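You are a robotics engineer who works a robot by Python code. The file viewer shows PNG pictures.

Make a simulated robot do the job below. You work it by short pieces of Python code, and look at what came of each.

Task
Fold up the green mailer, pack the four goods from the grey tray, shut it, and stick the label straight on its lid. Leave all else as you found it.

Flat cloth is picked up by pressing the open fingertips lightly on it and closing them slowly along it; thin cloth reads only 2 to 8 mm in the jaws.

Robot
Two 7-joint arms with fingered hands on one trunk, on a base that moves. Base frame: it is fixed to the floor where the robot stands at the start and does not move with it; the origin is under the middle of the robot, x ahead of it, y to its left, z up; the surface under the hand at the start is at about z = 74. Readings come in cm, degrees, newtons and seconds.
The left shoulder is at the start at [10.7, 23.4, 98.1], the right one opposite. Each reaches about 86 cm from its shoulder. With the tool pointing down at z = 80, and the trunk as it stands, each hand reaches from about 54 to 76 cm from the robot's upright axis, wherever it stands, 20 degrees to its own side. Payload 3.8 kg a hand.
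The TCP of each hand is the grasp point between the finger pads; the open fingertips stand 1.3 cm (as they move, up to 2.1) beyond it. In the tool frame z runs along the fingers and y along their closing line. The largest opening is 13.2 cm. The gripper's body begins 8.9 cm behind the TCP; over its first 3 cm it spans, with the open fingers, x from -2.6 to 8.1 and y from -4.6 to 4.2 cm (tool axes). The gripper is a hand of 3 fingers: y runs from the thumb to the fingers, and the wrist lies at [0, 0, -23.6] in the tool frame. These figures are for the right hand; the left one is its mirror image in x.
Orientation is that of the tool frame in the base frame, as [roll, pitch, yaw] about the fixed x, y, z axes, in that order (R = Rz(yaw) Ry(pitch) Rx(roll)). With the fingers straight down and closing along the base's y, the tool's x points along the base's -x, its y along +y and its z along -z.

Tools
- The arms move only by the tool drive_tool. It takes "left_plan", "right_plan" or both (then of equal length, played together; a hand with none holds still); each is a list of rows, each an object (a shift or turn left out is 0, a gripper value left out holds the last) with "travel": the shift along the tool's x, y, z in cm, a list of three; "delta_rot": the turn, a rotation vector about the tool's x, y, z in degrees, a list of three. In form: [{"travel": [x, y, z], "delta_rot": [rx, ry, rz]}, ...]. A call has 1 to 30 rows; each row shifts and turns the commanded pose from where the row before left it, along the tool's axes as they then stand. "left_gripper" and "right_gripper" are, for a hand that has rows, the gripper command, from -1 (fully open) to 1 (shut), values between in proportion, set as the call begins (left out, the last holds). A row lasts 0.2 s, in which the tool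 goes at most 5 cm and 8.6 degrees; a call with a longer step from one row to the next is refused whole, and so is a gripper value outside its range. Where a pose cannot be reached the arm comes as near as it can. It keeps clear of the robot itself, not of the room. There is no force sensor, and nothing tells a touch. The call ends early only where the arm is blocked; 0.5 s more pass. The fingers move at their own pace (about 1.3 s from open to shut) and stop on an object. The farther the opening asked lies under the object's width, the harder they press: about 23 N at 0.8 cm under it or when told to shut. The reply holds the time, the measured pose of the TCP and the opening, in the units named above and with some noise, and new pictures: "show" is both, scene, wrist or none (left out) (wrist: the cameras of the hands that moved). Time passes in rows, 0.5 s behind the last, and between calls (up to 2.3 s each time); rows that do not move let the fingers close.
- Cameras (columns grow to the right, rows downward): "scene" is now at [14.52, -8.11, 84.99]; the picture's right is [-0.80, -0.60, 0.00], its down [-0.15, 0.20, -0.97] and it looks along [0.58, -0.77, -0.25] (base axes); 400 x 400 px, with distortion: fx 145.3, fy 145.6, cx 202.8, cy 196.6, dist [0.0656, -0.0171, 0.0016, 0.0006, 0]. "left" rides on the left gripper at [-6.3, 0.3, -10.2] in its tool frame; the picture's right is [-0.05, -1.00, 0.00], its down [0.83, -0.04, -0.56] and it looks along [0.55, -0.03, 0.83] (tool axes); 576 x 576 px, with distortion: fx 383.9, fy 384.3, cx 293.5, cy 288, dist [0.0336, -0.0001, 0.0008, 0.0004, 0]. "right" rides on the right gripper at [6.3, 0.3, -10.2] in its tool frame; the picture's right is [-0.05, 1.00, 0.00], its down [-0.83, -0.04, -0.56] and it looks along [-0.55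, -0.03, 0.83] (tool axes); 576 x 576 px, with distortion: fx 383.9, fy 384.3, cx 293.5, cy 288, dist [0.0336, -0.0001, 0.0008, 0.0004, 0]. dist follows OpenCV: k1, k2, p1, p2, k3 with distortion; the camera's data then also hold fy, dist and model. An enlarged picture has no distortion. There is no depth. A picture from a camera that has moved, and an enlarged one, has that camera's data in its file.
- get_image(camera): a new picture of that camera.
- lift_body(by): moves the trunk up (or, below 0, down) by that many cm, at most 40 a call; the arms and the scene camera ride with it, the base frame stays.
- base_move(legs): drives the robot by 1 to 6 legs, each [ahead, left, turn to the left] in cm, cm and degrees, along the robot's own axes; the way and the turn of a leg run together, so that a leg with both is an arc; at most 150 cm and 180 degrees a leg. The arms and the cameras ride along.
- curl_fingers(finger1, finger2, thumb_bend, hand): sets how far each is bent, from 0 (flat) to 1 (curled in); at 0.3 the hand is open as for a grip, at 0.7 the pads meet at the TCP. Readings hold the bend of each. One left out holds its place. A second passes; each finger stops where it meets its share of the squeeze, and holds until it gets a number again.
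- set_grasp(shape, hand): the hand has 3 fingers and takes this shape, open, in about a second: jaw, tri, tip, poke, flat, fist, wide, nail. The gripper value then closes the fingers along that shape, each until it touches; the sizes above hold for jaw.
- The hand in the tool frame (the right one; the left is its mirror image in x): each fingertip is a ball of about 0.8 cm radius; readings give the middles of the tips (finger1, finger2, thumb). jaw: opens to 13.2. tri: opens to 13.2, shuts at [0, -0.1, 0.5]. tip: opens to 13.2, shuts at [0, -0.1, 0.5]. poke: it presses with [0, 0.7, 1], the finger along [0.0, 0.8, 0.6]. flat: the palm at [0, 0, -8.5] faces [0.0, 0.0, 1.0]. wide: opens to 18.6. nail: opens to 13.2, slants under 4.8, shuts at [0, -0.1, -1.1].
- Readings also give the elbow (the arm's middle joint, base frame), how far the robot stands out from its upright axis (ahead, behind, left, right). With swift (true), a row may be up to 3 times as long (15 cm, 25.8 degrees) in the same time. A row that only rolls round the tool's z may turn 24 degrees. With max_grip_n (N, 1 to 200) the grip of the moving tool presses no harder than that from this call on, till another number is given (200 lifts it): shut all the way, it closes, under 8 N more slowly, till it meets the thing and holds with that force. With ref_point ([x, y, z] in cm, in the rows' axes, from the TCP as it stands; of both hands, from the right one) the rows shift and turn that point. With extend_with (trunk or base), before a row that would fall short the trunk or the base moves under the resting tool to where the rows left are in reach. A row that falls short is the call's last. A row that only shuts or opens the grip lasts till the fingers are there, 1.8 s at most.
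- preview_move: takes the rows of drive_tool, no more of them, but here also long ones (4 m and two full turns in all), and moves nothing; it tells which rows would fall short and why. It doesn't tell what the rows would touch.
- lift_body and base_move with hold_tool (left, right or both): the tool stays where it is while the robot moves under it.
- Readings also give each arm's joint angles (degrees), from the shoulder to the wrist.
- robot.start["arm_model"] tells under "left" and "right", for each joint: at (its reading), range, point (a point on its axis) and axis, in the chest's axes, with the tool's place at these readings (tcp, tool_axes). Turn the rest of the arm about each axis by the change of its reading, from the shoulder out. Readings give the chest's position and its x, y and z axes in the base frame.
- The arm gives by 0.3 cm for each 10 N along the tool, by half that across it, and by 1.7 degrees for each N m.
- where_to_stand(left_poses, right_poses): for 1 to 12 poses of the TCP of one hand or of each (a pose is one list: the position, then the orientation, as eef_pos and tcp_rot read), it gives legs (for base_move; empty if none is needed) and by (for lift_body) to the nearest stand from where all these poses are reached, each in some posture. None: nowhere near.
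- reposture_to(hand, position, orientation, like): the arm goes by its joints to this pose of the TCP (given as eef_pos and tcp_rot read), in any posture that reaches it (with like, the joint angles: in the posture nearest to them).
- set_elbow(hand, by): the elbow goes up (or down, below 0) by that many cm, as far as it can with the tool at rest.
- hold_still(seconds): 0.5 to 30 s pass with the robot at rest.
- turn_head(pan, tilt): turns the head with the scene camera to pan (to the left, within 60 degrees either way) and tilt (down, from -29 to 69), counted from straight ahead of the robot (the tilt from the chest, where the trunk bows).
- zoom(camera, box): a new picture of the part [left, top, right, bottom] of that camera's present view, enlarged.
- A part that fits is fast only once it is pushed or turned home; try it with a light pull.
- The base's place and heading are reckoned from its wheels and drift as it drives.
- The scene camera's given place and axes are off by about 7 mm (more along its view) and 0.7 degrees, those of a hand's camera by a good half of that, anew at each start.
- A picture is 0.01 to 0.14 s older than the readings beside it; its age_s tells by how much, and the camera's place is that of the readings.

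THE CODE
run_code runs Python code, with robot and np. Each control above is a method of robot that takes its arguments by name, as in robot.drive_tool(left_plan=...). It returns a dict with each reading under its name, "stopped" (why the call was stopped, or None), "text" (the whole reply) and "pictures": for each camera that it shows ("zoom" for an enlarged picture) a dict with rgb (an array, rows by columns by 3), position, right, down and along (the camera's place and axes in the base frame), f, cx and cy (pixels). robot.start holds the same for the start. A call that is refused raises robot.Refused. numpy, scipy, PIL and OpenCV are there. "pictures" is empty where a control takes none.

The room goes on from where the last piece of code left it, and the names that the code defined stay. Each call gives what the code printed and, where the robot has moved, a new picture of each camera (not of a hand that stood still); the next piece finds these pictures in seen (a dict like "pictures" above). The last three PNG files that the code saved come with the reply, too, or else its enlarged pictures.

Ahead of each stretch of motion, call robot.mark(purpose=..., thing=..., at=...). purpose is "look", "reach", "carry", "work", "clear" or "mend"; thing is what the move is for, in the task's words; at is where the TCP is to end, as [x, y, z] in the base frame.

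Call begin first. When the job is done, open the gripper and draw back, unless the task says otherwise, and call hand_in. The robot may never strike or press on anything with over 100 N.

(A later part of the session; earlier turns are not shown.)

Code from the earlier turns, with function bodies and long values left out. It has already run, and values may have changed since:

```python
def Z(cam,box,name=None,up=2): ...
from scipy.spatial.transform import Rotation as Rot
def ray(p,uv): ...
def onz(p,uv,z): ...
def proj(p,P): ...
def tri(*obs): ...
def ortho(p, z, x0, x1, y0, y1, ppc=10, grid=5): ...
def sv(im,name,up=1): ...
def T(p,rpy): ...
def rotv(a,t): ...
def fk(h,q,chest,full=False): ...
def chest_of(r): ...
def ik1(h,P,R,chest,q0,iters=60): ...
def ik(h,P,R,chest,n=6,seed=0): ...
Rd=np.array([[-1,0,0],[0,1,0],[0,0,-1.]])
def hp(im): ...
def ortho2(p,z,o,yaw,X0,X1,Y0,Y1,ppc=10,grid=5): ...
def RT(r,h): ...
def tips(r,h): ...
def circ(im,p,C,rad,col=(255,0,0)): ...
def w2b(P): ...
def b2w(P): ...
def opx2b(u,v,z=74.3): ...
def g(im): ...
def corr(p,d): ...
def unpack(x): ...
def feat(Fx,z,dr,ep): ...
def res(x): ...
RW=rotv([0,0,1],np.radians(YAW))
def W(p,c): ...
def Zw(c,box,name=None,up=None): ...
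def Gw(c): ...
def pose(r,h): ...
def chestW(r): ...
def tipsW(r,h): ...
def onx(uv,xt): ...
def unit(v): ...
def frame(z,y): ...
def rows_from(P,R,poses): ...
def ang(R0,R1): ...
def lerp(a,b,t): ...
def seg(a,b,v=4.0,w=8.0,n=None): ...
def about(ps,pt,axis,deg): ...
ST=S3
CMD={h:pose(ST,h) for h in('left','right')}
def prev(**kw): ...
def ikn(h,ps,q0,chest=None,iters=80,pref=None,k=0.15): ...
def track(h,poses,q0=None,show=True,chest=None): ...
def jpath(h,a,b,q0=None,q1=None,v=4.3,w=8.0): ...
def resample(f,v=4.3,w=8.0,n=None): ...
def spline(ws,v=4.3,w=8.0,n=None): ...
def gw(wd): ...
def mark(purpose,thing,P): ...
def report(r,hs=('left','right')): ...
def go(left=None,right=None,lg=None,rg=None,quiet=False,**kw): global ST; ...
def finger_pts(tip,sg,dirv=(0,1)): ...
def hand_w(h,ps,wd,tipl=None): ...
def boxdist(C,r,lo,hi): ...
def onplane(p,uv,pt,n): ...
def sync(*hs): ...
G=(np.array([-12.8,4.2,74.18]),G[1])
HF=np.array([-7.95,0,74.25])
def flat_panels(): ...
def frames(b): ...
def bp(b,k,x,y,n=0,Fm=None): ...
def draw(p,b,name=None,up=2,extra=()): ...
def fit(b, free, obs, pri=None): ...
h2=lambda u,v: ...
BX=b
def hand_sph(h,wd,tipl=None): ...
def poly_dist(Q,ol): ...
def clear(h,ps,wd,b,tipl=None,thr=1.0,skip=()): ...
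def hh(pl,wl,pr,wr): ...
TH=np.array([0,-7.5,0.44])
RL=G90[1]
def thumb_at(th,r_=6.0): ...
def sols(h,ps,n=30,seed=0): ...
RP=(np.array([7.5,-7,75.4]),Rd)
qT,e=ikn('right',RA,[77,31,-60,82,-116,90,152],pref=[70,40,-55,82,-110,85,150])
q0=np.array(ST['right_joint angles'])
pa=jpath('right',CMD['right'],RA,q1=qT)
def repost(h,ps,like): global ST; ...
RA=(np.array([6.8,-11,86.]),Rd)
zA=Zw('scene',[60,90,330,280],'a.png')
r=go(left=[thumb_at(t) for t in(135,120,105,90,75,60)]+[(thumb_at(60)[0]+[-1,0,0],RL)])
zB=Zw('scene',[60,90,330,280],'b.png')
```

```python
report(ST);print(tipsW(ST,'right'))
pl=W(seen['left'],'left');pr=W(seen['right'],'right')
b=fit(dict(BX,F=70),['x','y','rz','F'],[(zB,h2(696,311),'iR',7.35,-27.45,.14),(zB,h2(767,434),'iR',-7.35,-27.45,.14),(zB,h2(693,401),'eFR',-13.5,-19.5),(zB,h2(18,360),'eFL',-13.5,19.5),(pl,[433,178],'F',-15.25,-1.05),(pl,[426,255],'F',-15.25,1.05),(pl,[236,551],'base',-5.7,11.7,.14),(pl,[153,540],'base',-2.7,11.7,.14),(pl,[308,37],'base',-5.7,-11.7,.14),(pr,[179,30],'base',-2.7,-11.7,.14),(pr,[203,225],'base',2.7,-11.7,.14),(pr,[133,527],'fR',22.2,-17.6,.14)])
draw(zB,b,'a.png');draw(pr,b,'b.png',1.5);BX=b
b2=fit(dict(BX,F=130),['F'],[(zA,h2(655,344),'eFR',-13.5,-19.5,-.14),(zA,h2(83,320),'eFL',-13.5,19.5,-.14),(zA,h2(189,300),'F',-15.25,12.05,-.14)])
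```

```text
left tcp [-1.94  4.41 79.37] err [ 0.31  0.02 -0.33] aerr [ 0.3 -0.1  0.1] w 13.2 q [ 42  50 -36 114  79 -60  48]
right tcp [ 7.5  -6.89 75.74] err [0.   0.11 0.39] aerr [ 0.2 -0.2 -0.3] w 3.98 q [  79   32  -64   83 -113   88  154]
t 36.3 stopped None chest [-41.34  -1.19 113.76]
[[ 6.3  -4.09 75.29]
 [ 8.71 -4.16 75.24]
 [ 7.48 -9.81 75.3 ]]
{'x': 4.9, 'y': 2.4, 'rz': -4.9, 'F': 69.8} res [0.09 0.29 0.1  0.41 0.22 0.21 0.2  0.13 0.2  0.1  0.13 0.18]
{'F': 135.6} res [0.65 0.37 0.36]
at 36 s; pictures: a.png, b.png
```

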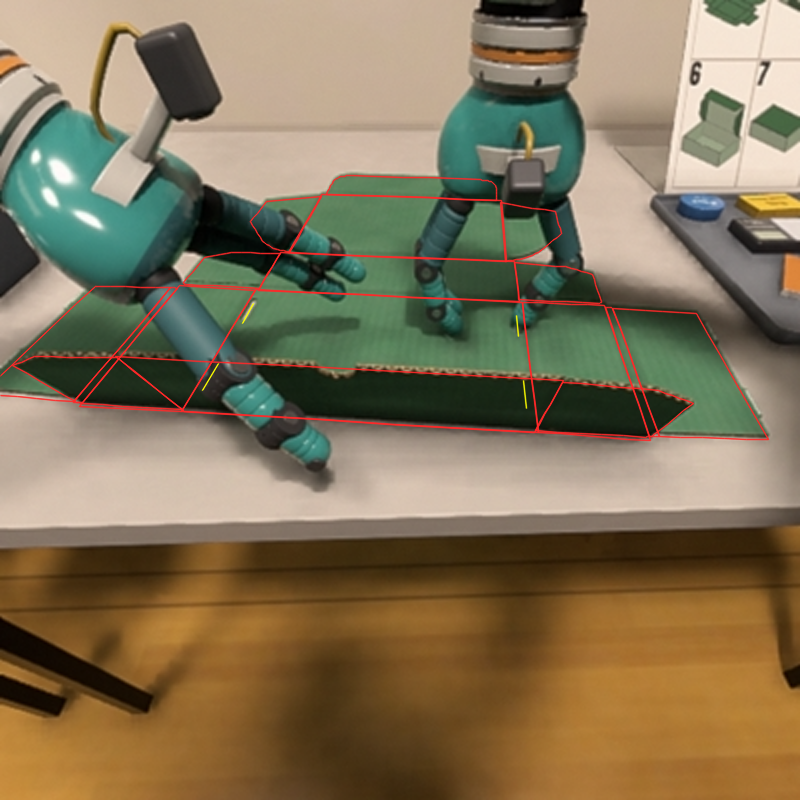

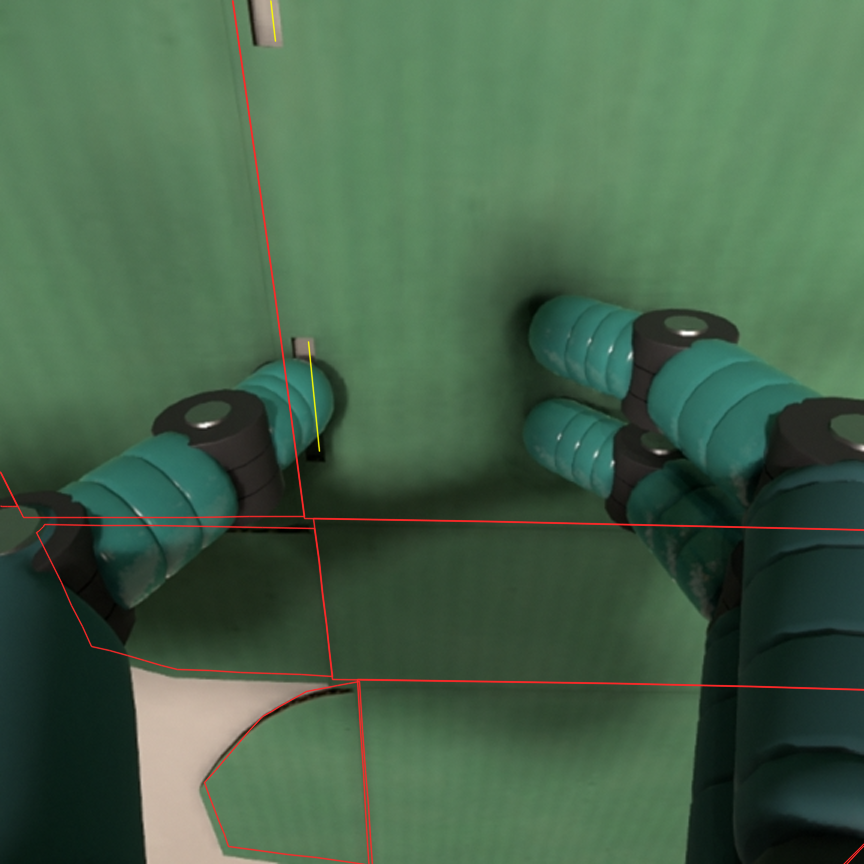

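```python
p=Zw('left',[70,0,200,150]);im=p['rgb'].copy()
for C in tipsW(ST,'right'): circ(im,p,C,0.8);circ(im,p,np.r_[C[:2],74.3],0.1,(0,0,255))
sv(im,'a.png',1.5)
p=Zw('scene',[195,130,255,180]);im=p['rgb'].copy()
for C in tipsW(ST,'right'): circ(im,p,C,0.8);circ(im,p,np.r_[C[:2],74.3],0.1,(0,0,255))
sv(im,'b.png',2)
```

```text
at 36 s; pictures: a.png, b.png
```

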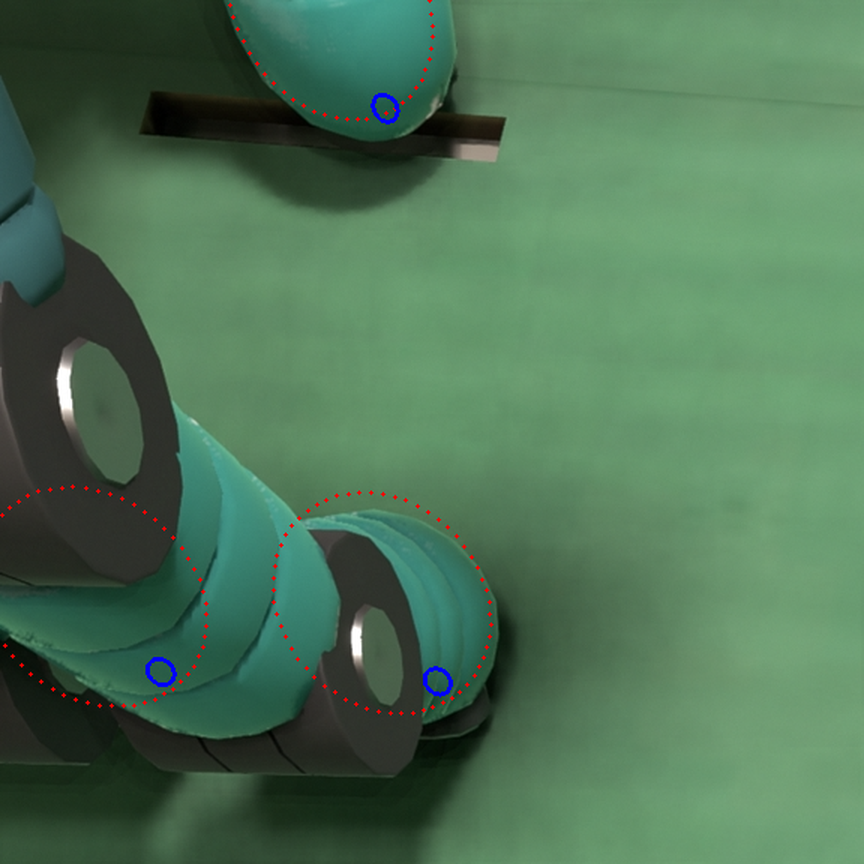

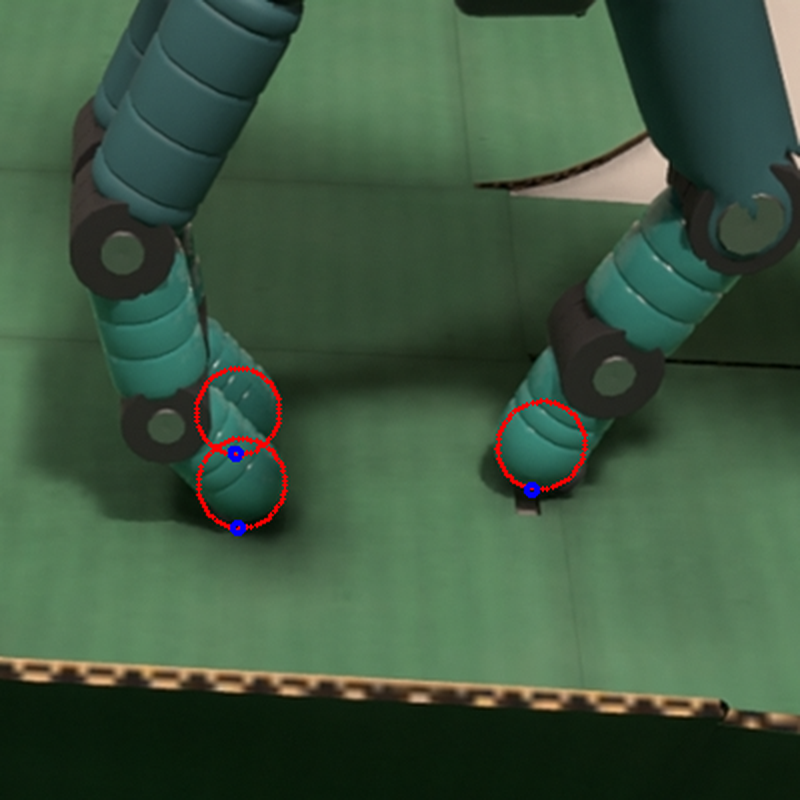

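```python
sync('left')
def Rb(b): return frames(b)['base'][0]
RL=Rb(BX)@about(G,HF,[0,1,0],70)[1]
def thumb_at(th,r_=6.1): return bp(dict(BX,F=th),'F',-7.95-r_,2.0,-0.95)-RL@TH,RL
ths=[80,95,110,125,140,153,164,172,176,176]
for t in [68]+ths: print(t,clear('left',thumb_at(t),13.2,dict(BX,F=t)),clear('right',RP,4,dict(BX,F=t),skip=('base',)),hh(thumb_at(t),13.2,RP,4))
pl_=seg(CMD['left'],thumb_at(66),n=3)+[thumb_at(t) for t in ths]
mark('work','green mailer front wall',thumb_at(176)[0])
r=go(left=pl_,right=[(CMD['right'][0]+[0,0,-0.2],CMD['right'][1])])
zA=Zw('scene',[60,90,330,280],'a.png');print(tipsW(r,'left'))
r=go(left=[thumb_at(t) for t in(160,140,120,100,80,68)])
zB=Zw('scene',[60,90,330,280],'b.png')
```

```text
68 {'F': (-0.3, 'thdist-')} {'oR': (-0.0, 'thdist+'), 'table': (0.1, 'f1dist')} (4.9, 'f2dist', 'palm')
80 {'F': (-0.0, 'thdist-')} {'oR': (-0.0, 'thdist+'), 'table': (0.1, 'f1dist')} (4.8, 'f2dist', 'palm')
95 {'F': (-0.0, 'thdist-')} {'oR': (-0.0, 'thdist+'), 'table': (0.1, 'f1dist')} (5.0, 'f2dist', 'palm')
110 {'F': (-0.0, 'thdist-')} {'oR': (-0.0, 'thdist+'), 'table': (0.1, 'f1dist')} (5.6, 'f2dist', 'palm')
125 {'F': (-0.0, 'thdist-')} {'oR': (-0.0, 'thdist+'), 'table': (0.1, 'f1dist')} (6.3, 'f2dist', 'palm')
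140 {'F': (0.0, 'thdist-')} {'oR': (-0.0, 'thdist+'), 'table': (0.1, 'f1dist')} (6.6, 'thdist', 'f1prox')
153 {'F': (0.0, 'thdist-')} {'oR': (-0.0, 'thdist+'), 'table': (0.1, 'f1dist')} (6.2, 'thdist', 'f1prox')
164 {'F': (0.0, 'thdist-')} {'oR': (-0.0, 'thdist+'), 'table': (0.1, 'f1dist')} (6.2, 'thdist', 'f1prox')
172 {'base': (0.9, 'thdist+'), 'F': (0.0, 'thdist-')} {'oR': (-0.0, 'thdist+'), 'table': (0.1, 'f1dist')} (6.4, 'thdist', 'f1prox')
176 {'base': (0.5, 'thdist+'), 'F': (0.0, 'thdist-'), 'table': (0.8, 'thdist')} {'oR': (-0.0, 'thdist+'), 'table': (0.1, 'f1dist')} (6.5, 'thdist', 'f1mid')
176 {'base': (0.5, 'thdist+'), 'F': (0.0, 'thdist-'), 'table': (0.8, 'thdist')} {'oR': (-0.0, 'thdist+'), 'table': (0.1, 'f1dist')} (6.5, 'thdist', 'f1mid')
left tcp [ 9.29  4.1  79.94] err [-0.8  -0.15  1.56] aerr [-0.7  4.8 -0.5] w 13.23 q [ 53  44 -35  92  87 -59  23]
right tcp [ 7.46 -6.89 75.73] err [-0.04  0.11  0.58] aerr [ 0.2 -0.5 -0.4] w 3.98 q [  79   32  -64   83 -113   87  154]
t 39.4 stopped None chest [-41.55  -1.14 113.82]
[[16.19  2.22 82.4 ]
 [16.79  3.84 80.61]
 [ 1.49  4.74 77.7 ]]
left tcp [ 0.82  4.94 82.38] err [-0.12 -0.08  0.07] aerr [-0.1  0.2  0. ] w 13.15 q [ 42  53 -34 117  76 -54  37]
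t 41.8 stopped None chest [-41.28  -1.1  113.8 ]
at 42 s; pictures: scene, left, a.png, b.png
```

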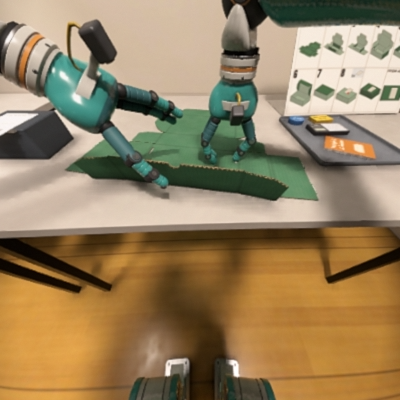

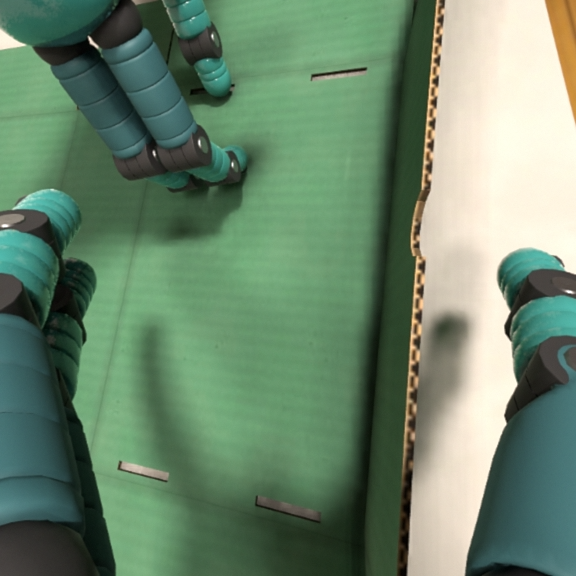

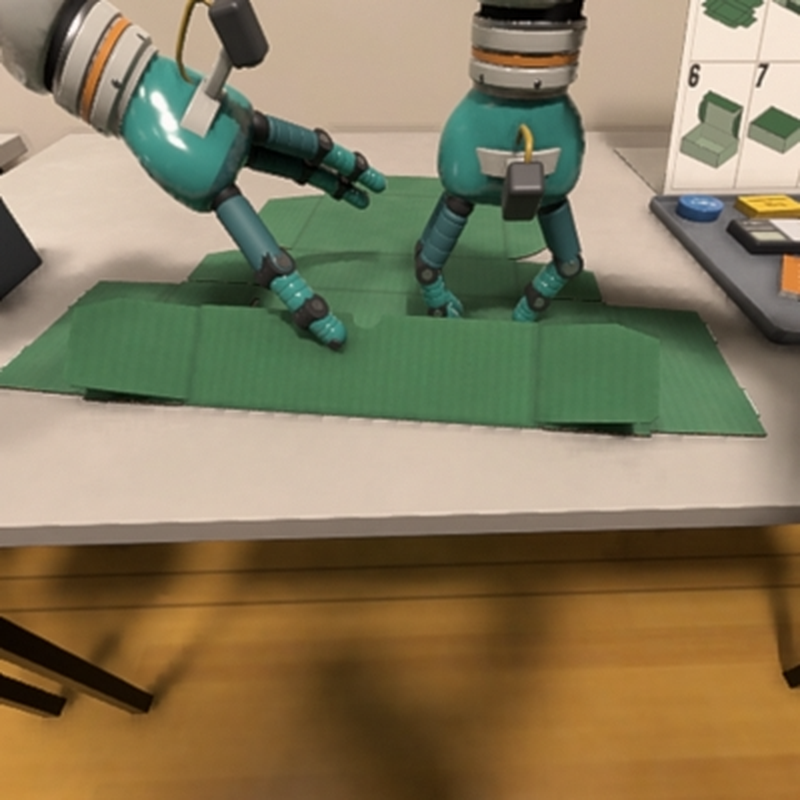

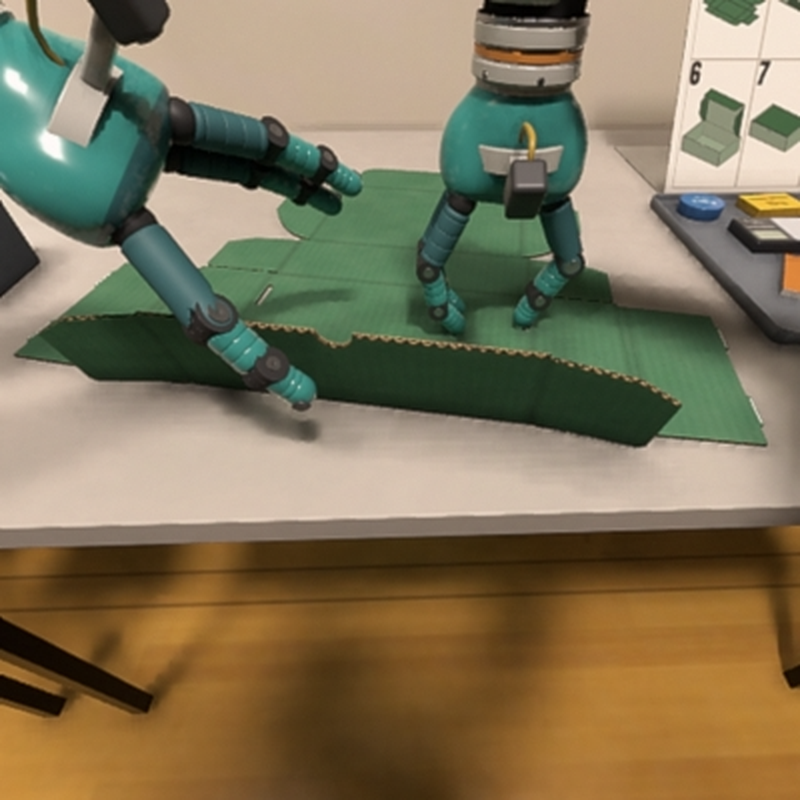

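```python
pl=W(seen['left'],'left')
b2=fit(dict(BX,F=150),['x','y','rz','F','eFL','eFR'],[(zA,h2(696,312),'iR',7.35,-27.45,.14),(zA,h2(765,434),'iR',-7.35,-27.45,.14),(zA,h2(100,282),'iL',7.35,27.45,.14),(zA,h2(659,339),'eFR',-13.5,-19.5,-.14),(zA,h2(70,311),'eFL',-13.5,19.5,-.14),(zA,h2(201,304),'F',-15.25,12.05,-.14),(zA,h2(541,320),'F',-15.25,-12.05,-.14),(zA,h2(657,422),'eFR',-8.45,-19.4,-.14),(zA,h2(73,387),'eFL',-8.45,19.4,-.14)])
draw(zA,b2,'c.png')
b=fit(dict(BX,F=80),['x','y','rz','F','eFL','eFR'],[(zB,h2(712,317),'iR',7.35,-27.45,.14),(zB,h2(766,443),'iR',-7.35,-27.45,.14),(zB,h2(15,353),'iL',-7.35,27.45,.14),(zB,h2(681,404),'eFR',-13.5,-19.5),(zB,h2(44,334),'eFL',-13.5,19.5),(pl,[427,188],'F',-15.25,-1.05),(pl,[421,256],'F',-15.25,1.05),(pl,[320,516],'base',-5.7,11.7,.14),(pl,[119,465],'base',5.7,11.7,.14),(pl,[367,71],'base',-5.7,-11.7,.14),(zB,h2(550,355),'F',-15.25,-12.05),(zB,h2(645,446),'eFR',-8.45,-19.4,-.14)])
draw(zB,b,'a.png');draw(pl,b,'b.png',1.5);BX=b
```

```text
{'x': 5.3, 'y': 2.2, 'rz': -5.1, 'F': 141.4, 'eFL': -18.7, 'eFR': -25.7} res [0.14 0.08 0.1  0.14 0.23 0.15 0.07 0.04 0.26]
{'x': 6.3, 'y': 1.9, 'rz': -9.8, 'F': 76.3, 'eFL': -4.8, 'eFR': -4.5} res [0.13 0.34 0.38 0.09 0.22 0.14 0.11 0.26 0.09 0.33 0.29 0.08]
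at 42 s; pictures: c.png, a.png, b.png
```

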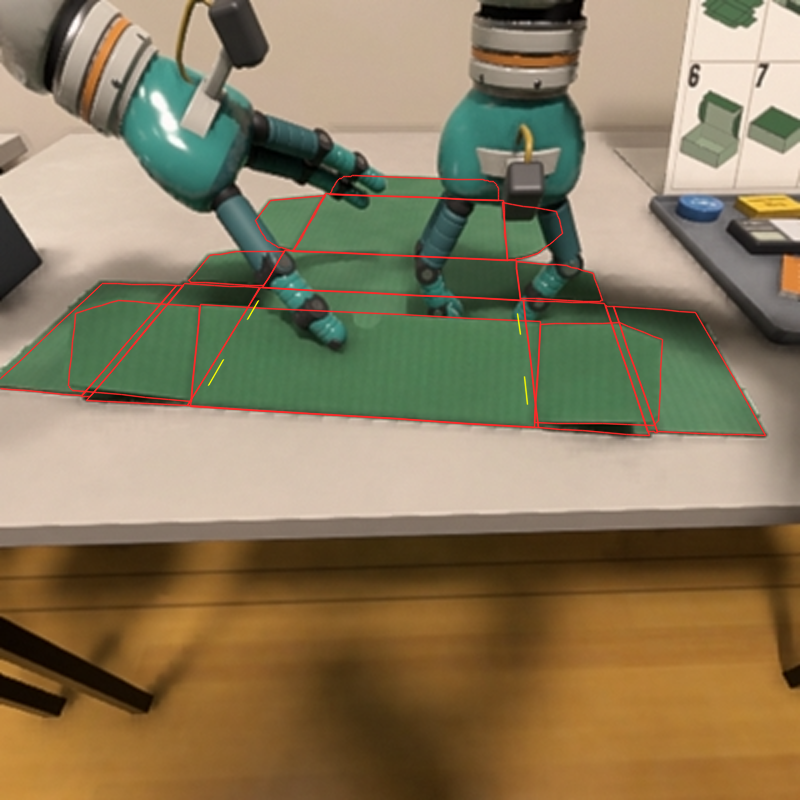

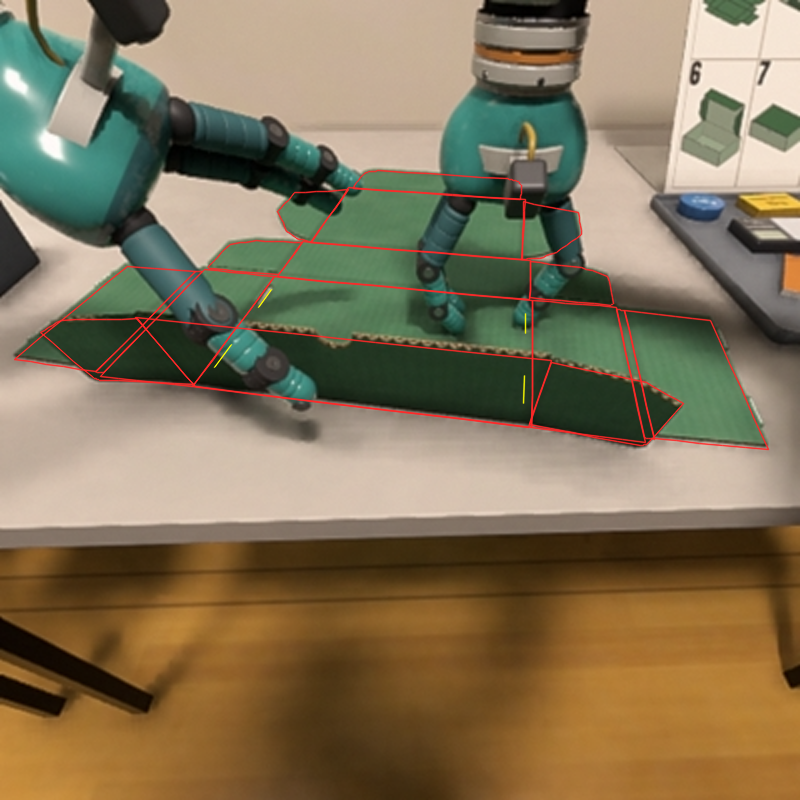

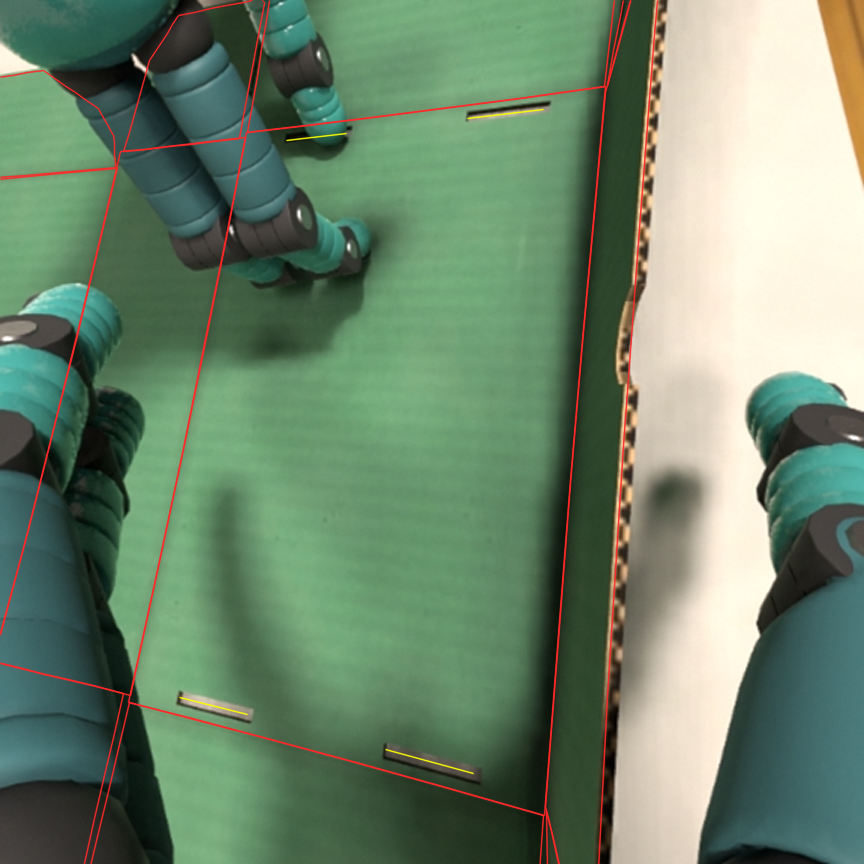

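```python
def Rx(a): return rotv([1,0,0],np.radians(a))
def Ry(a): return rotv([0,1,0],np.radians(a))
def Rz(a): return rotv([0,0,1],np.radians(a))
def onpanel(b,k,x,y,n,Rloc):
    R,t=frames(b)[k];return R@np.array([x,y,n])+t,R@Rloc
def RBloc(sl=12,dn=0):
    s_,c=np.sin(np.radians(sl)),np.cos(np.radians(sl))
    R=frame([-s_,c,0],[0,0,-1]);return Rx(-dn)@R
def Bgrip(b,sl=12,dn=0,back=0): 
    P,R=onpanel(b,'B',7.95+5.7,-11.3,0,RBloc(sl,dn));return P-back*R[:,2],R
Bair=dict(BX,x=-11+7.95*np.cos(np.radians(25)),y=1.5,z=74.15+15-7.95*np.sin(np.radians(25)),ry=25,rz=0,B=7,lid=7,eFL=0,eFR=0)
print(bp(Bair,'tuck',37.5,0),Bgrip(Bair,12,10),clear('right',Bgrip(Bair,12,10),3,Bair,thr=2))
Bfl=dict(BX,x=-1.5,y=1.5,z=74.15,rz=0,ry=0)
path=[Bgrip(Bair,12,10,8),Bgrip(Bair,12,10)]+[Bgrip(dict(Bfl,B=t,z=74.15+max(0,(50-t)*0.08))) for t in range(0,141,14)]
for q in sols('right',path[0],14):
    qs=track('right',path,q0=q,show=False);es=[np.linalg.norm(fk('right',a,chestW(ST))[0]-p[0]) for a,p in zip(qs,path)]
    print(np.round(q),'->',np.round(qs[7]),np.round(qs[-1]),round(max(es),1),fk('right',qs[0],chestW(ST),True)[2][3],fk('right',qs[-1],chestW(ST),True)[2][3])
for t in(50,70,90,110,125,140): print(t,clear('right',Bgrip(dict(Bfl,B=t)),0.2,dict(Bfl,B=t),thr=1.5,skip=('B',)))
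```

```text
[32.19  1.5  75.92] (array([ 8.83, -9.8 , 80.67]), array([[ 0.92, -0.3 , -0.25],
       [ 0.2 , -0.17,  0.96],
       [-0.34, -0.94, -0.1 ]])) {'B': (1.3, 'thdist+'), 'lid': (1.5, 'f1dist-'), 'eBR': (0.8, 'f2prox-'), 'fR': (1.4, 'cam+'), 'table': (1.1, 'f1prox'), 'tray': (2.0, 'wrist')}
50 {'lid': (0.2, 'f1dist-'), 'eBR': (0.4, 'f2dist-'), 'fR': (0.4, 'f1dist-'), 'table': (0.7, 'f2prox'), 'tray': (1.3, 'wrist')}
70 {'lid': (0.2, 'f1dist-'), 'eBR': (0.4, 'f2dist-'), 'fR': (0.4, 'f1dist-')}
90 {'lid': (0.2, 'f1dist-'), 'eBR': (0.4, 'f2dist-'), 'fR': (0.4, 'f1dist-')}
110 {'lid': (0.2, 'f1dist-'), 'eBR': (0.4, 'f2dist-'), 'fR': (0.4, 'f1dist-')}
125 {'lid': (0.2, 'f1dist-'), 'eBR': (0.4, 'f2dist-'), 'fR': (0.4, 'f1dist-')}
140 {'base': (1.0, 'thmid+'), 'lid': (0.2, 'f1dist-'), 'eBR': (0.4, 'f2dist-'), 'fR': (0.4, 'f1dist-'), 'oR': (-0.1, 'thprox+'), 'sR': (1.2, 'thprox+'), 'iR': (0.8, 'palm+'), 'table': (0.2, 'thprox')}
at 42 s; pictures: none, as the robot has not moved
```

```python
def mkair(h,tilt,rz,Xc,Yc,**kw):
    b=dict(BX,ry=tilt,rx=0,rz=rz,x=0,y=0,z=0,**kw);p=bp(b,'base',-7.95,0)
    b.update(x=Xc-p[0],y=Yc-p[1],z=74.15+h-p[2]);return b
Bair=mkair(16,26,-14,-12,3,B=7,lid=7)
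print(bp(Bair,'tuck',37.5,0),Bgrip(Bair,12,10)[0],clear('right',Bgrip(Bair,12,10),3,Bair,thr=2))
Bfl=mkair(0,0,-12,-9,2.5)
path=[Bgrip(Bair,12,10,9),Bgrip(Bair,12,10)]+[Bgrip(dict(Bfl,B=t,z=74.15+max(0,(50-t)*0.08))) for t in range(0,141,14)]
for q in sols('right',path[0],14):
    qs=track('right',path,q0=q,show=False);es=[np.linalg.norm(fk('right',a,chestW(ST))[0]-p[0]) for a,p in zip(qs,path)]
    print(np.round(q),'->',np.round(qs[7]),np.round(qs[-1]),round(max(es),1),fk('right',qs[0],chestW(ST),True)[2][3],fk('right',qs[-1],chestW(ST),True)[2][3])
def Fgrip(b,r_=5.0,y=3.6): return onpanel(b,'F',-7.95-r_,y,0,G[1])
sync('left')
g0=Fgrip(BX);g1=Fgrip(Bair)
print(g0[0],g1[0],ang(CMD['left'][1],g0[1]))
qs=track('left',[g0]+seg(g0,g1,n=4))
print(clear('left',g0,13,BX,thr=2),hh(g0,13,RP,4),clear('left',g1,0.2,Bair,thr=4))
```

```text
[29.68 -7.39 76.17] [  4.36 -12.73  81.32] {'B': (1.3, 'thdist+'), 'lid': (1.5, 'f1dist-'), 'eBR': (0.8, 'f2prox-'), 'fR': (1.4, 'cam+'), 'table': (1.8, 'f1prox')}
[ 49.  58. -50.  66. -18.  76. -95.] -> [  33.   27.   -4.   79.  -75.   75. -154.] [  14.   11.    7.   99.  -90.   72. -172.] 0.0 [-21.55 -48.68  98.19] [-38.44 -31.16  81.21]
[ 37.  38.  -6.  65. 123. -91. 105.] -> [ 33.  29.  -7.  79. 107. -73.  25.] [ 14.  20.  -1.  99.  99. -62. -43.] 0.0 [-24.6  -42.87  89.68] [-38.28 -35.77  82.41]
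[-2.07  6.98 79.01] [-10.1    6.24  95.04] 7.818567956858022
[-2.1  7.  79. ] [ 40  55 -36 114  86 -56  27] e0.0 elb [-24.  46.  95.] wr [-3. 24. 95.]
[-4.1  6.8 83. ] [ 44  57 -34 118  91 -63  36] e0.0 elb [-22.  46.  97.] wr [ -3.  24. 100.]
[-6.1  6.6 87. ] [ 48  59 -33 121  97 -69  43] e0.0 elb [-21.  47.  99.] wr [ -3.  23. 104.]
[-8.1  6.4 91. ] [ 53  60 -31 122 104 -74  51] e0.0 elb [-19.  46. 101.] wr [ -3.  22. 108.]
[-10.1   6.2  95. ] [ 57  60 -30 123 112 -78  58] e0.0 elb [-17.  46. 102.] wr [ -3.  22. 111.]
{} (5.0, 'f2dist', 'f1prox') {'base': (3.0, 'f1dist+'), 'F': (-0.0, 'f1dist+'), 'eFL': (3.1, 'palm-')}
at 42 s; pictures: none, as the robot has not moved
```

```python
mark('reach','green mailer front wall',g0[0])
r=go(left=seg(CMD['left'],g0,n=3)+[g0]*3,lg=1.0)
print(r['left_fingertips'])
sync('right')
RR=(np.array([-2,-36,92.]),frame([0.15,0.25,-1],[0,1,0]))
pr_=spline([CMD['right'],([7,-10,82],Rd),([3,-24,89],lerp((np.zeros(3),Rd),RR,0.6)[1]),RR])
pl_=[g0]*4+[Fgrip(mkair(16*t,26*t,BX['rz']+(-14-BX['rz'])*t,bp(BX,'base',-7.95,0)[0]*(1-t)-12*t,bp(BX,'base',-7.95,0)[1]*(1-t)+3*t)) for t in (0.04,0.12,0.23,0.35,0.48,0.61,0.74,0.86,0.95,1)]
print(len(pr_),len(pl_))
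rr=prev(left=pl_,right=pr_+[pr_[-1]]*(len(pl_)-len(pr_)))
if not any('short' in k for k in rr):
    mark('carry','green mailer',g1[0])
    r=go(left=pl_,right=pr_,rg=gw(3.5))
    zA=Zw('scene',[50,20,350,320],'a.png')
```

```text
left tcp [-2.08  6.94 78.89] err [-0.01 -0.05 -0.12] aerr [-0.2  0.1 -0.5] w 10.02 q [ 39  54 -35 113  86 -57  27]
t 43.5 stopped None chest [-41.28  -1.11 113.8 ]
[[-1.19, 5.59, 0.63], [1.22, 5.62, 0.56], [0.04, -5.96, 0.4]]
9 14
every row is in reach
left fingertips at the last pose, as now bent (base frame): [[37.1, -38.9, 94.4], [37.6, -37.3, 92.8], [27.9, -32.8, 96.0]]
right fingertips at the last pose, as now bent (base frame): [[29.6, -75.0, 91.9], [31.9, -75.6, 92.2], [29.5, -80.7, 90.9]]
left tcp [-10.03   6.49  95.1 ] err [0.07 0.26 0.06] aerr [ 0.   0.  -0.3] w 0.11 q [ 57  60 -30 123 112 -79  57]
right tcp [ -1.86 -35.72  91.94] err [ 0.14  0.28 -0.06] aerr [-0.9  0.2  0.4] w 3.38 q [ 49 100 -34 119 -77  67 123]
t 47.0 stopped None chest [-41.37  -1.2  114.06]
at 47 s; pictures: scene, right, left, a.png
```

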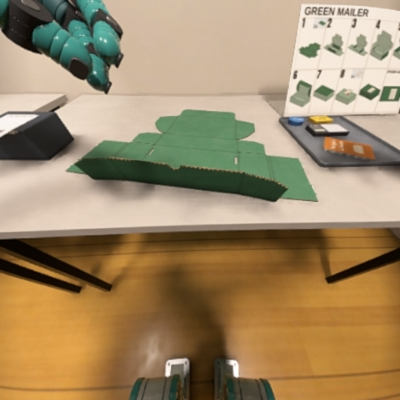

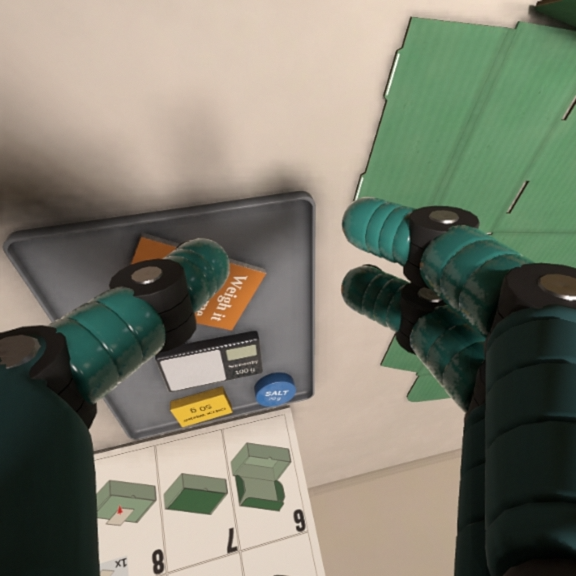

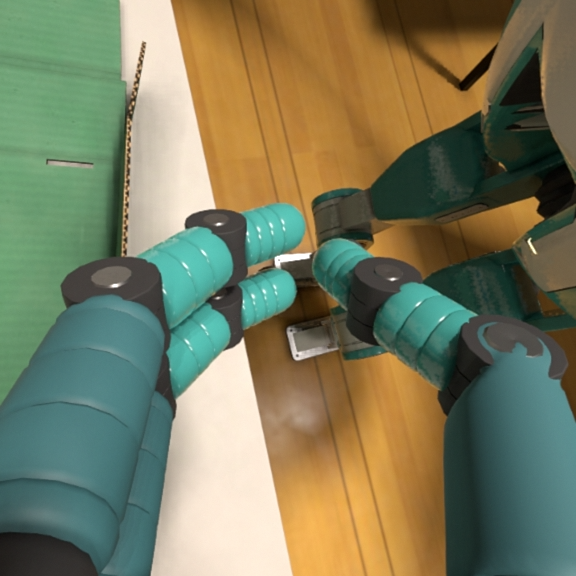

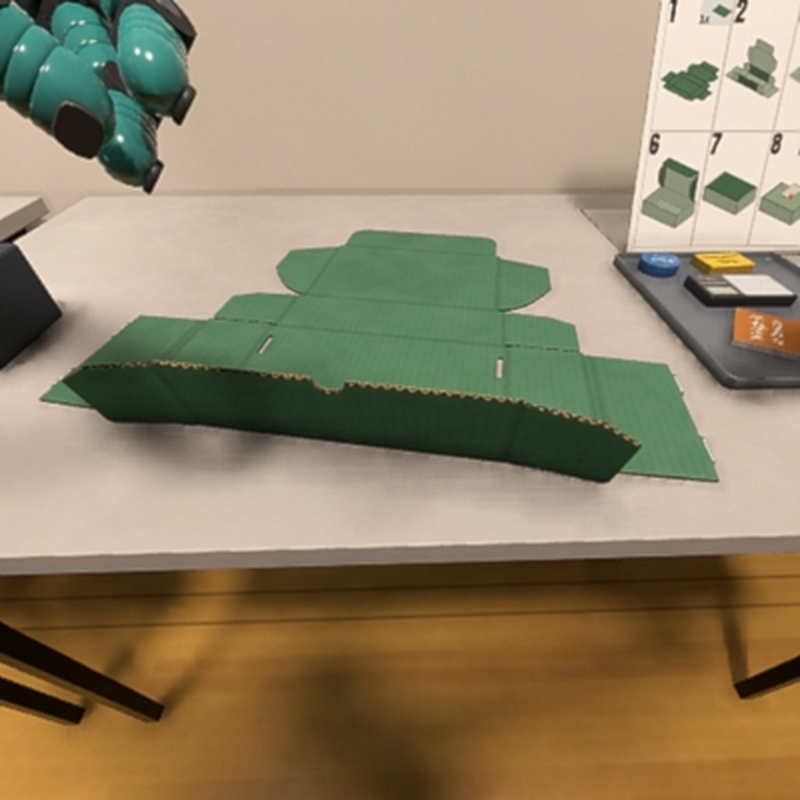

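```python
b=fit(BX,['x','y','rz','F','eFL','eFR'],[(zA,h2(668,364),'iR',7.35,-27.45,.14),(zA,h2(718,479),'iR',-7.35,-27.45,.14),(zA,h2(39,399),'iL',-7.35,27.45,.14),(zA,h2(141,316),'iL',7.35,27.45,.14),(zA,h2(641,444),'eFR',-13.5,-19.5),(zA,h2(63,380),'eFL',-13.5,19.5),(zA,h2(521,401),'F',-15.25,-12.05),(zA,h2(163,362),'F',-15.25,12.05),(zA,h2(606,483),'eFR',-8.45,-19.4,-.14)])
BX=b;draw(zA,b,'a.png')
sync()
g0=Fgrip(BX)
up=(g0[0]+[-1.2,0,5.5],g0[1])
mark('mend','green mailer front wall',g0[0])
pl_=spline([CMD['left'],up],v=3)
r=go(left=pl_,lg=gw(4.5))
print(clear('left',g0,ST['left_width'],BX,thr=2))
if ST['left_width']>3:
    r=go(left=seg(up,g0,v=3))
    r=go(left=[g0],lg=1.0);print(r['left_fingertips'])
```

```text
{'x': 6.7, 'y': 1.8, 'rz': -9.7, 'F': 78.3, 'eFL': -9.1, 'eFR': -8.1} res [0.08 0.07 0.15 0.07 0.06 0.07 0.25 0.51 0.07]
left tcp [-2.9   7.   84.68] err [-0.13  0.12  0.13] aerr [0.  0.2 0.2] w 4.35 q [ 42  58 -32 119  89 -61  36]
t 49.1 stopped None chest [-41.37  -1.2  114.06]
{}
left tcp [-1.71  6.6  79.08] err [-0.14 -0.28  0.03] aerr [-0.   0.1  0.2] w 4.35 q [ 40  53 -35 112  86 -59  28]
t 50.0 stopped None chest [-41.37  -1.2  114.06]
left tcp [-1.71  6.63 79.08] err [-0.14 -0.25  0.03] aerr [0.  0.2 0.2] w 0.02 q [ 40  53 -35 112  86 -59  28]
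t 51.9 stopped None chest [-41.36  -1.19 114.06]
[[-1.13, 0.58, 0.55], [1.16, 0.73, 0.48], [0.04, -0.73, 0.37]]
at 52 s; pictures: scene, left, a.png
```

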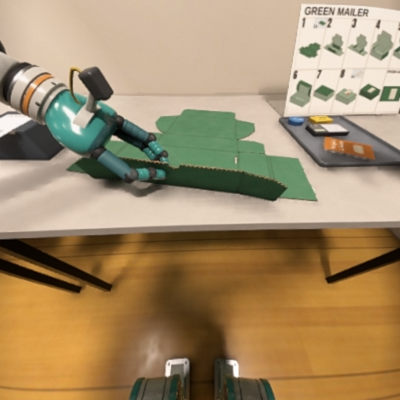

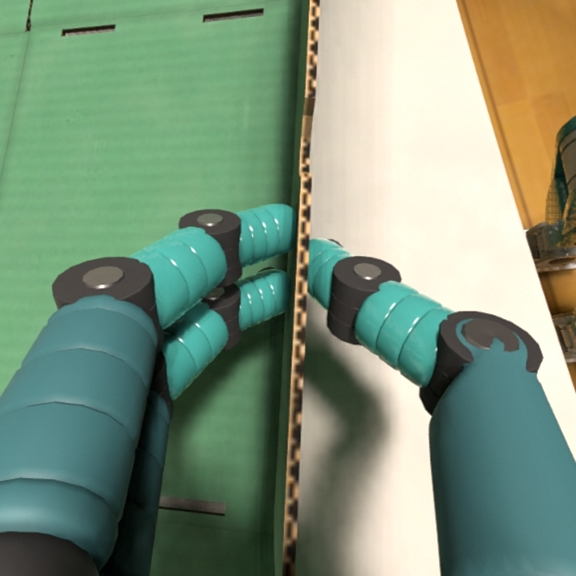

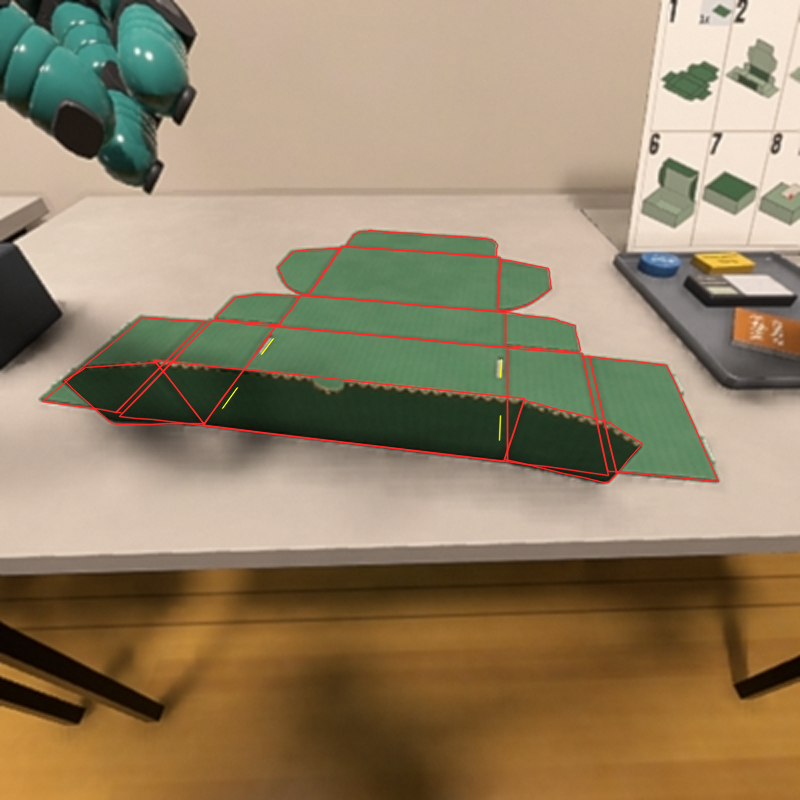

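```python
RWAIT=(np.array([3,-29,88.]),Rz(-14)@Rx(-12)@Bgrip(Bair,12,10)[1])
qT,e=ikn('right',RWAIT,[37,38,-6,65,123,-91,105],pref=[40,45,-20,80,115,-75,90]);print(qT,e,RWAIT[1])
q0=np.array(ST['right_joint angles'])
for t in np.linspace(0,1,11):
    p,R,pts,_=fk('right',q0+(qT-q0)*t,chestW(ST),True);print(p,R[:,2],pts[3],hh(CMD['left'],0,(p,R),3.5),clear('right',(p,R),3.5,BX,thr=6))
print(clear('right',RWAIT,3.5,Bair,thr=6))
```

```text
[ 22.64  55.64   0.26  89.32 125.54 -73.41 119.94] 2.8266281627281442e-05 [[ 0.88 -0.41  0.22]
 [-0.32 -0.19  0.93]
 [-0.34 -0.89 -0.3 ]]
[ -1.81 -35.82  92.07] [ 0.14  0.23 -0.96] [-30.54 -56.31 119.18] (39.2, 'f2dist', 'f1dist') {}
[  0.77 -26.73  95.88] [ 0.2   0.62 -0.76] [-29.63 -56.4  116.85] (32.6, 'cam', 'f1dist') {}
[  5.18 -22.16 102.4 ] [ 0.34  0.84 -0.43] [-28.96 -56.37 114.43] (31.6, 'cam', 'f1dist') {}
[ 10.96 -23.01 108.32] [ 0.54  0.83 -0.12] [-28.53 -56.2  111.94] (35.5, 'cam', 'thdist') {}
[ 16.76 -28.11 110.62] [0.76 0.65 0.05] [-28.35 -55.91 109.41] (41.1, 'cam', 'thprox') {}
[ 20.9  -34.7  107.91] [0.91 0.41 0.01] [-28.41 -55.48 106.88] (45.7, 'cam', 'thprox') {}
[ 22.09 -39.63 101.04] [ 0.95  0.25 -0.19] [-28.71 -54.91 104.36] (48.1, 'f2mid', 'thprox') {}
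[ 19.96 -40.73  92.79] [ 0.86  0.26 -0.45] [-29.24 -54.2  101.88] (47.1, 'f2mid', 'thprox') {}
[ 15.2  -37.86  86.56] [ 0.67  0.44 -0.6 ] [-30.   -53.36  99.48] (43.8, 'f2dist', 'thmid') {}
[  9.13 -32.93  84.83] [ 0.44  0.7  -0.56] [-30.96 -52.38  97.18] (37.7, 'f2dist', 'thdist') {'tray': (5.1, 'f2dist')}
[  3. -29.  88.] [ 0.22  0.93 -0.3 ] [-32.11 -51.26  94.99] (33.3, 'f2dist', 'f2dist') {}
{'iR': (5.9, 'f2dist+')}
at 52 s; pictures: none, as the robot has not moved
```

```python
mark('reach','green mailer back wall',RWAIT[0])
repost('right',RWAIT,qT)
f0=bp(BX,'base',-7.95,0)
pl_=[Fgrip(mkair(16*t,26*t,BX['rz']+(-14-BX['rz'])*t,f0[0]*(1-t)-12*t,f0[1]*(1-t)+3*t)) for t in (0.04,0.12,0.23,0.35,0.48,0.61,0.74,0.86,0.95,1)]
mark('carry','green mailer',pl_[-1][0])
r=go(left=pl_);print(r['left_fingertips'])
zA=Zw('scene',[0,0,400,400],'a.png')
```

```text
right tcp [  3.04 -28.95  88.  ] err [0.04 0.05 0.  ] aerr [ 0.1  0.2 -0.1] w 3.38 q [ 23  56   1  90 125 -74 121]
t 57.1 stopped None chest [-41.29  -1.19 113.77]
left tcp [-9.92  5.96 94.77] err [ 0.01 -0.23 -0.22] aerr [-0.4  0.2 -0. ] w 0.02 q [ 57  59 -30 122 113 -80  59]
t 59.4 stopped None chest [-41.28  -1.2  113.77]
[[-1.13, 0.58, 0.55], [1.16, 0.73, 0.48], [0.01, -0.69, 0.24]]
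at 59 s; pictures: scene, right, left, a.png
```

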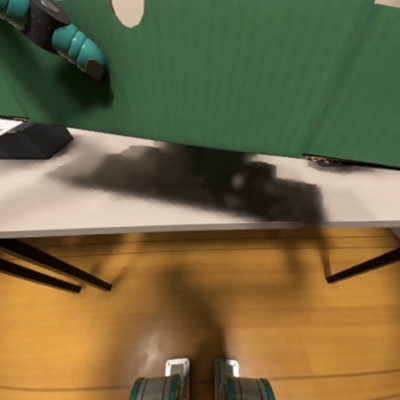

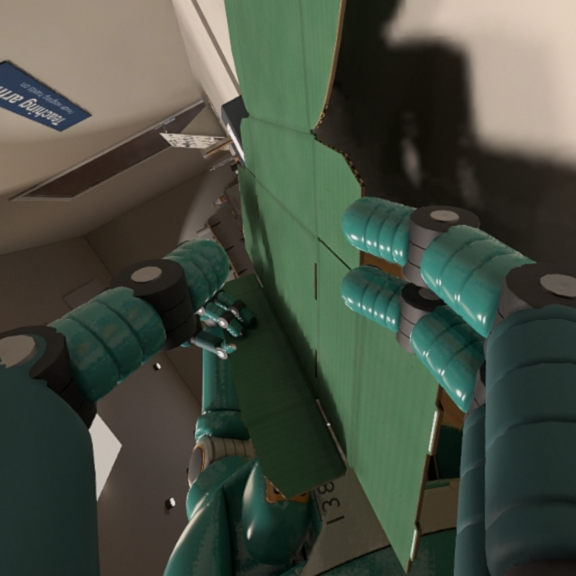

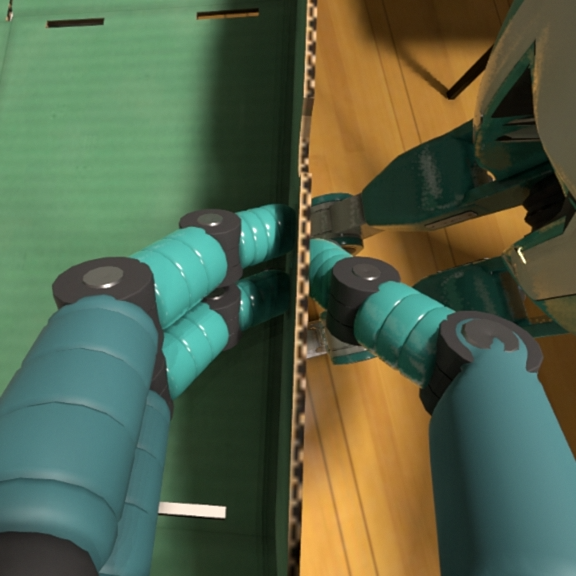

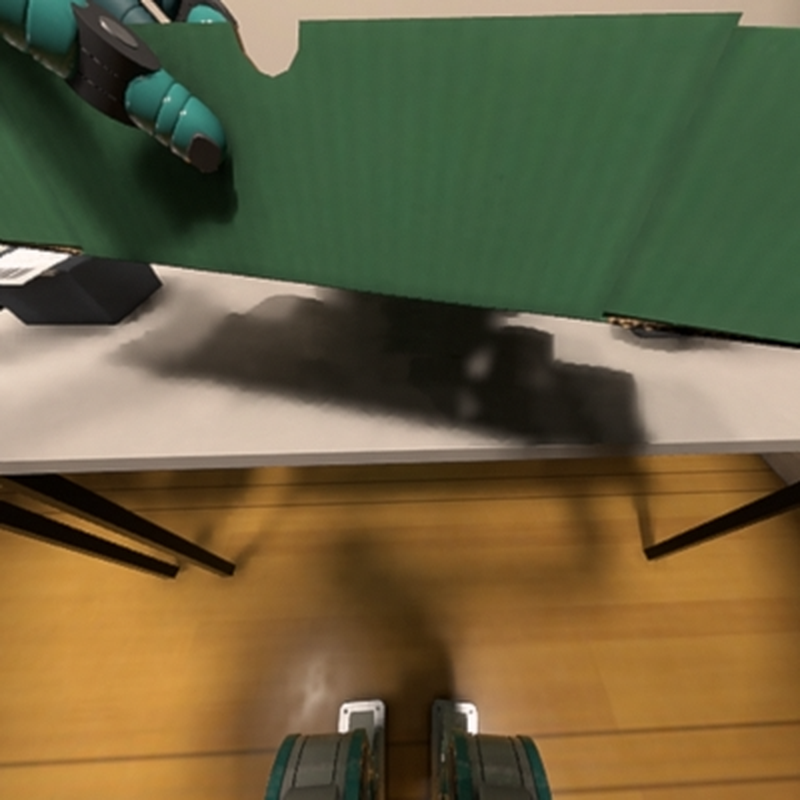

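```python
pl=W(seen['left'],'left');pr=W(seen['right'],'right')
ob=[(zA,h2(742,12),'F',-15.25,-12.05,-.14),(zA,h2(300,20),'F',-15.25,-1.05,-.14),(pl,[226,512],'base',-5.7,11.7,.14),(pl,[259,11],'base',-5.7,-11.7,.14),(pl,[47,24],'base',5.7,-11.7,.14),
(pr,[412,574],'iR',-7.35,-27.45),(pr,[312,132],'B',15.3,-11.3,.14),(pr,[318,238],'base',7.95,-12.2,.14),(pr,[315,263],'base',5.7,-11.7,.14),(pr,[343,476],'eFR',-8.45,-19.4),(pr,[286,499],'eFR',-13.5,-19.5),(pr,[361,180],'eBR',13.5,-19.5)]
b=fit(Bair,['x','y','z','rx','ry','rz','F','B','eFR'],ob)
print(bp(b,'tuck',37.5,0),Bgrip(b,12,10)[0])
draw(pr,b,'a.png');draw(pl,b,'b.png',1.5);draw(zA,b,'c.png')
```

```text
{'x': -5.0, 'y': 1.5, 'z': 87.2, 'rx': 0.3, 'ry': 23.3, 'rz': -13.2, 'F': 82.8, 'B': 1.7, 'eFR': -12.5} res [0.09 0.06 0.09 0.21 0.06 0.26 0.12 0.05 0.02 0.18 0.09 0.2 ]
[29.71 -6.64 75.75] [  4.7  -12.36  81.88]
at 59 s; pictures: a.png, b.png, c.png
```

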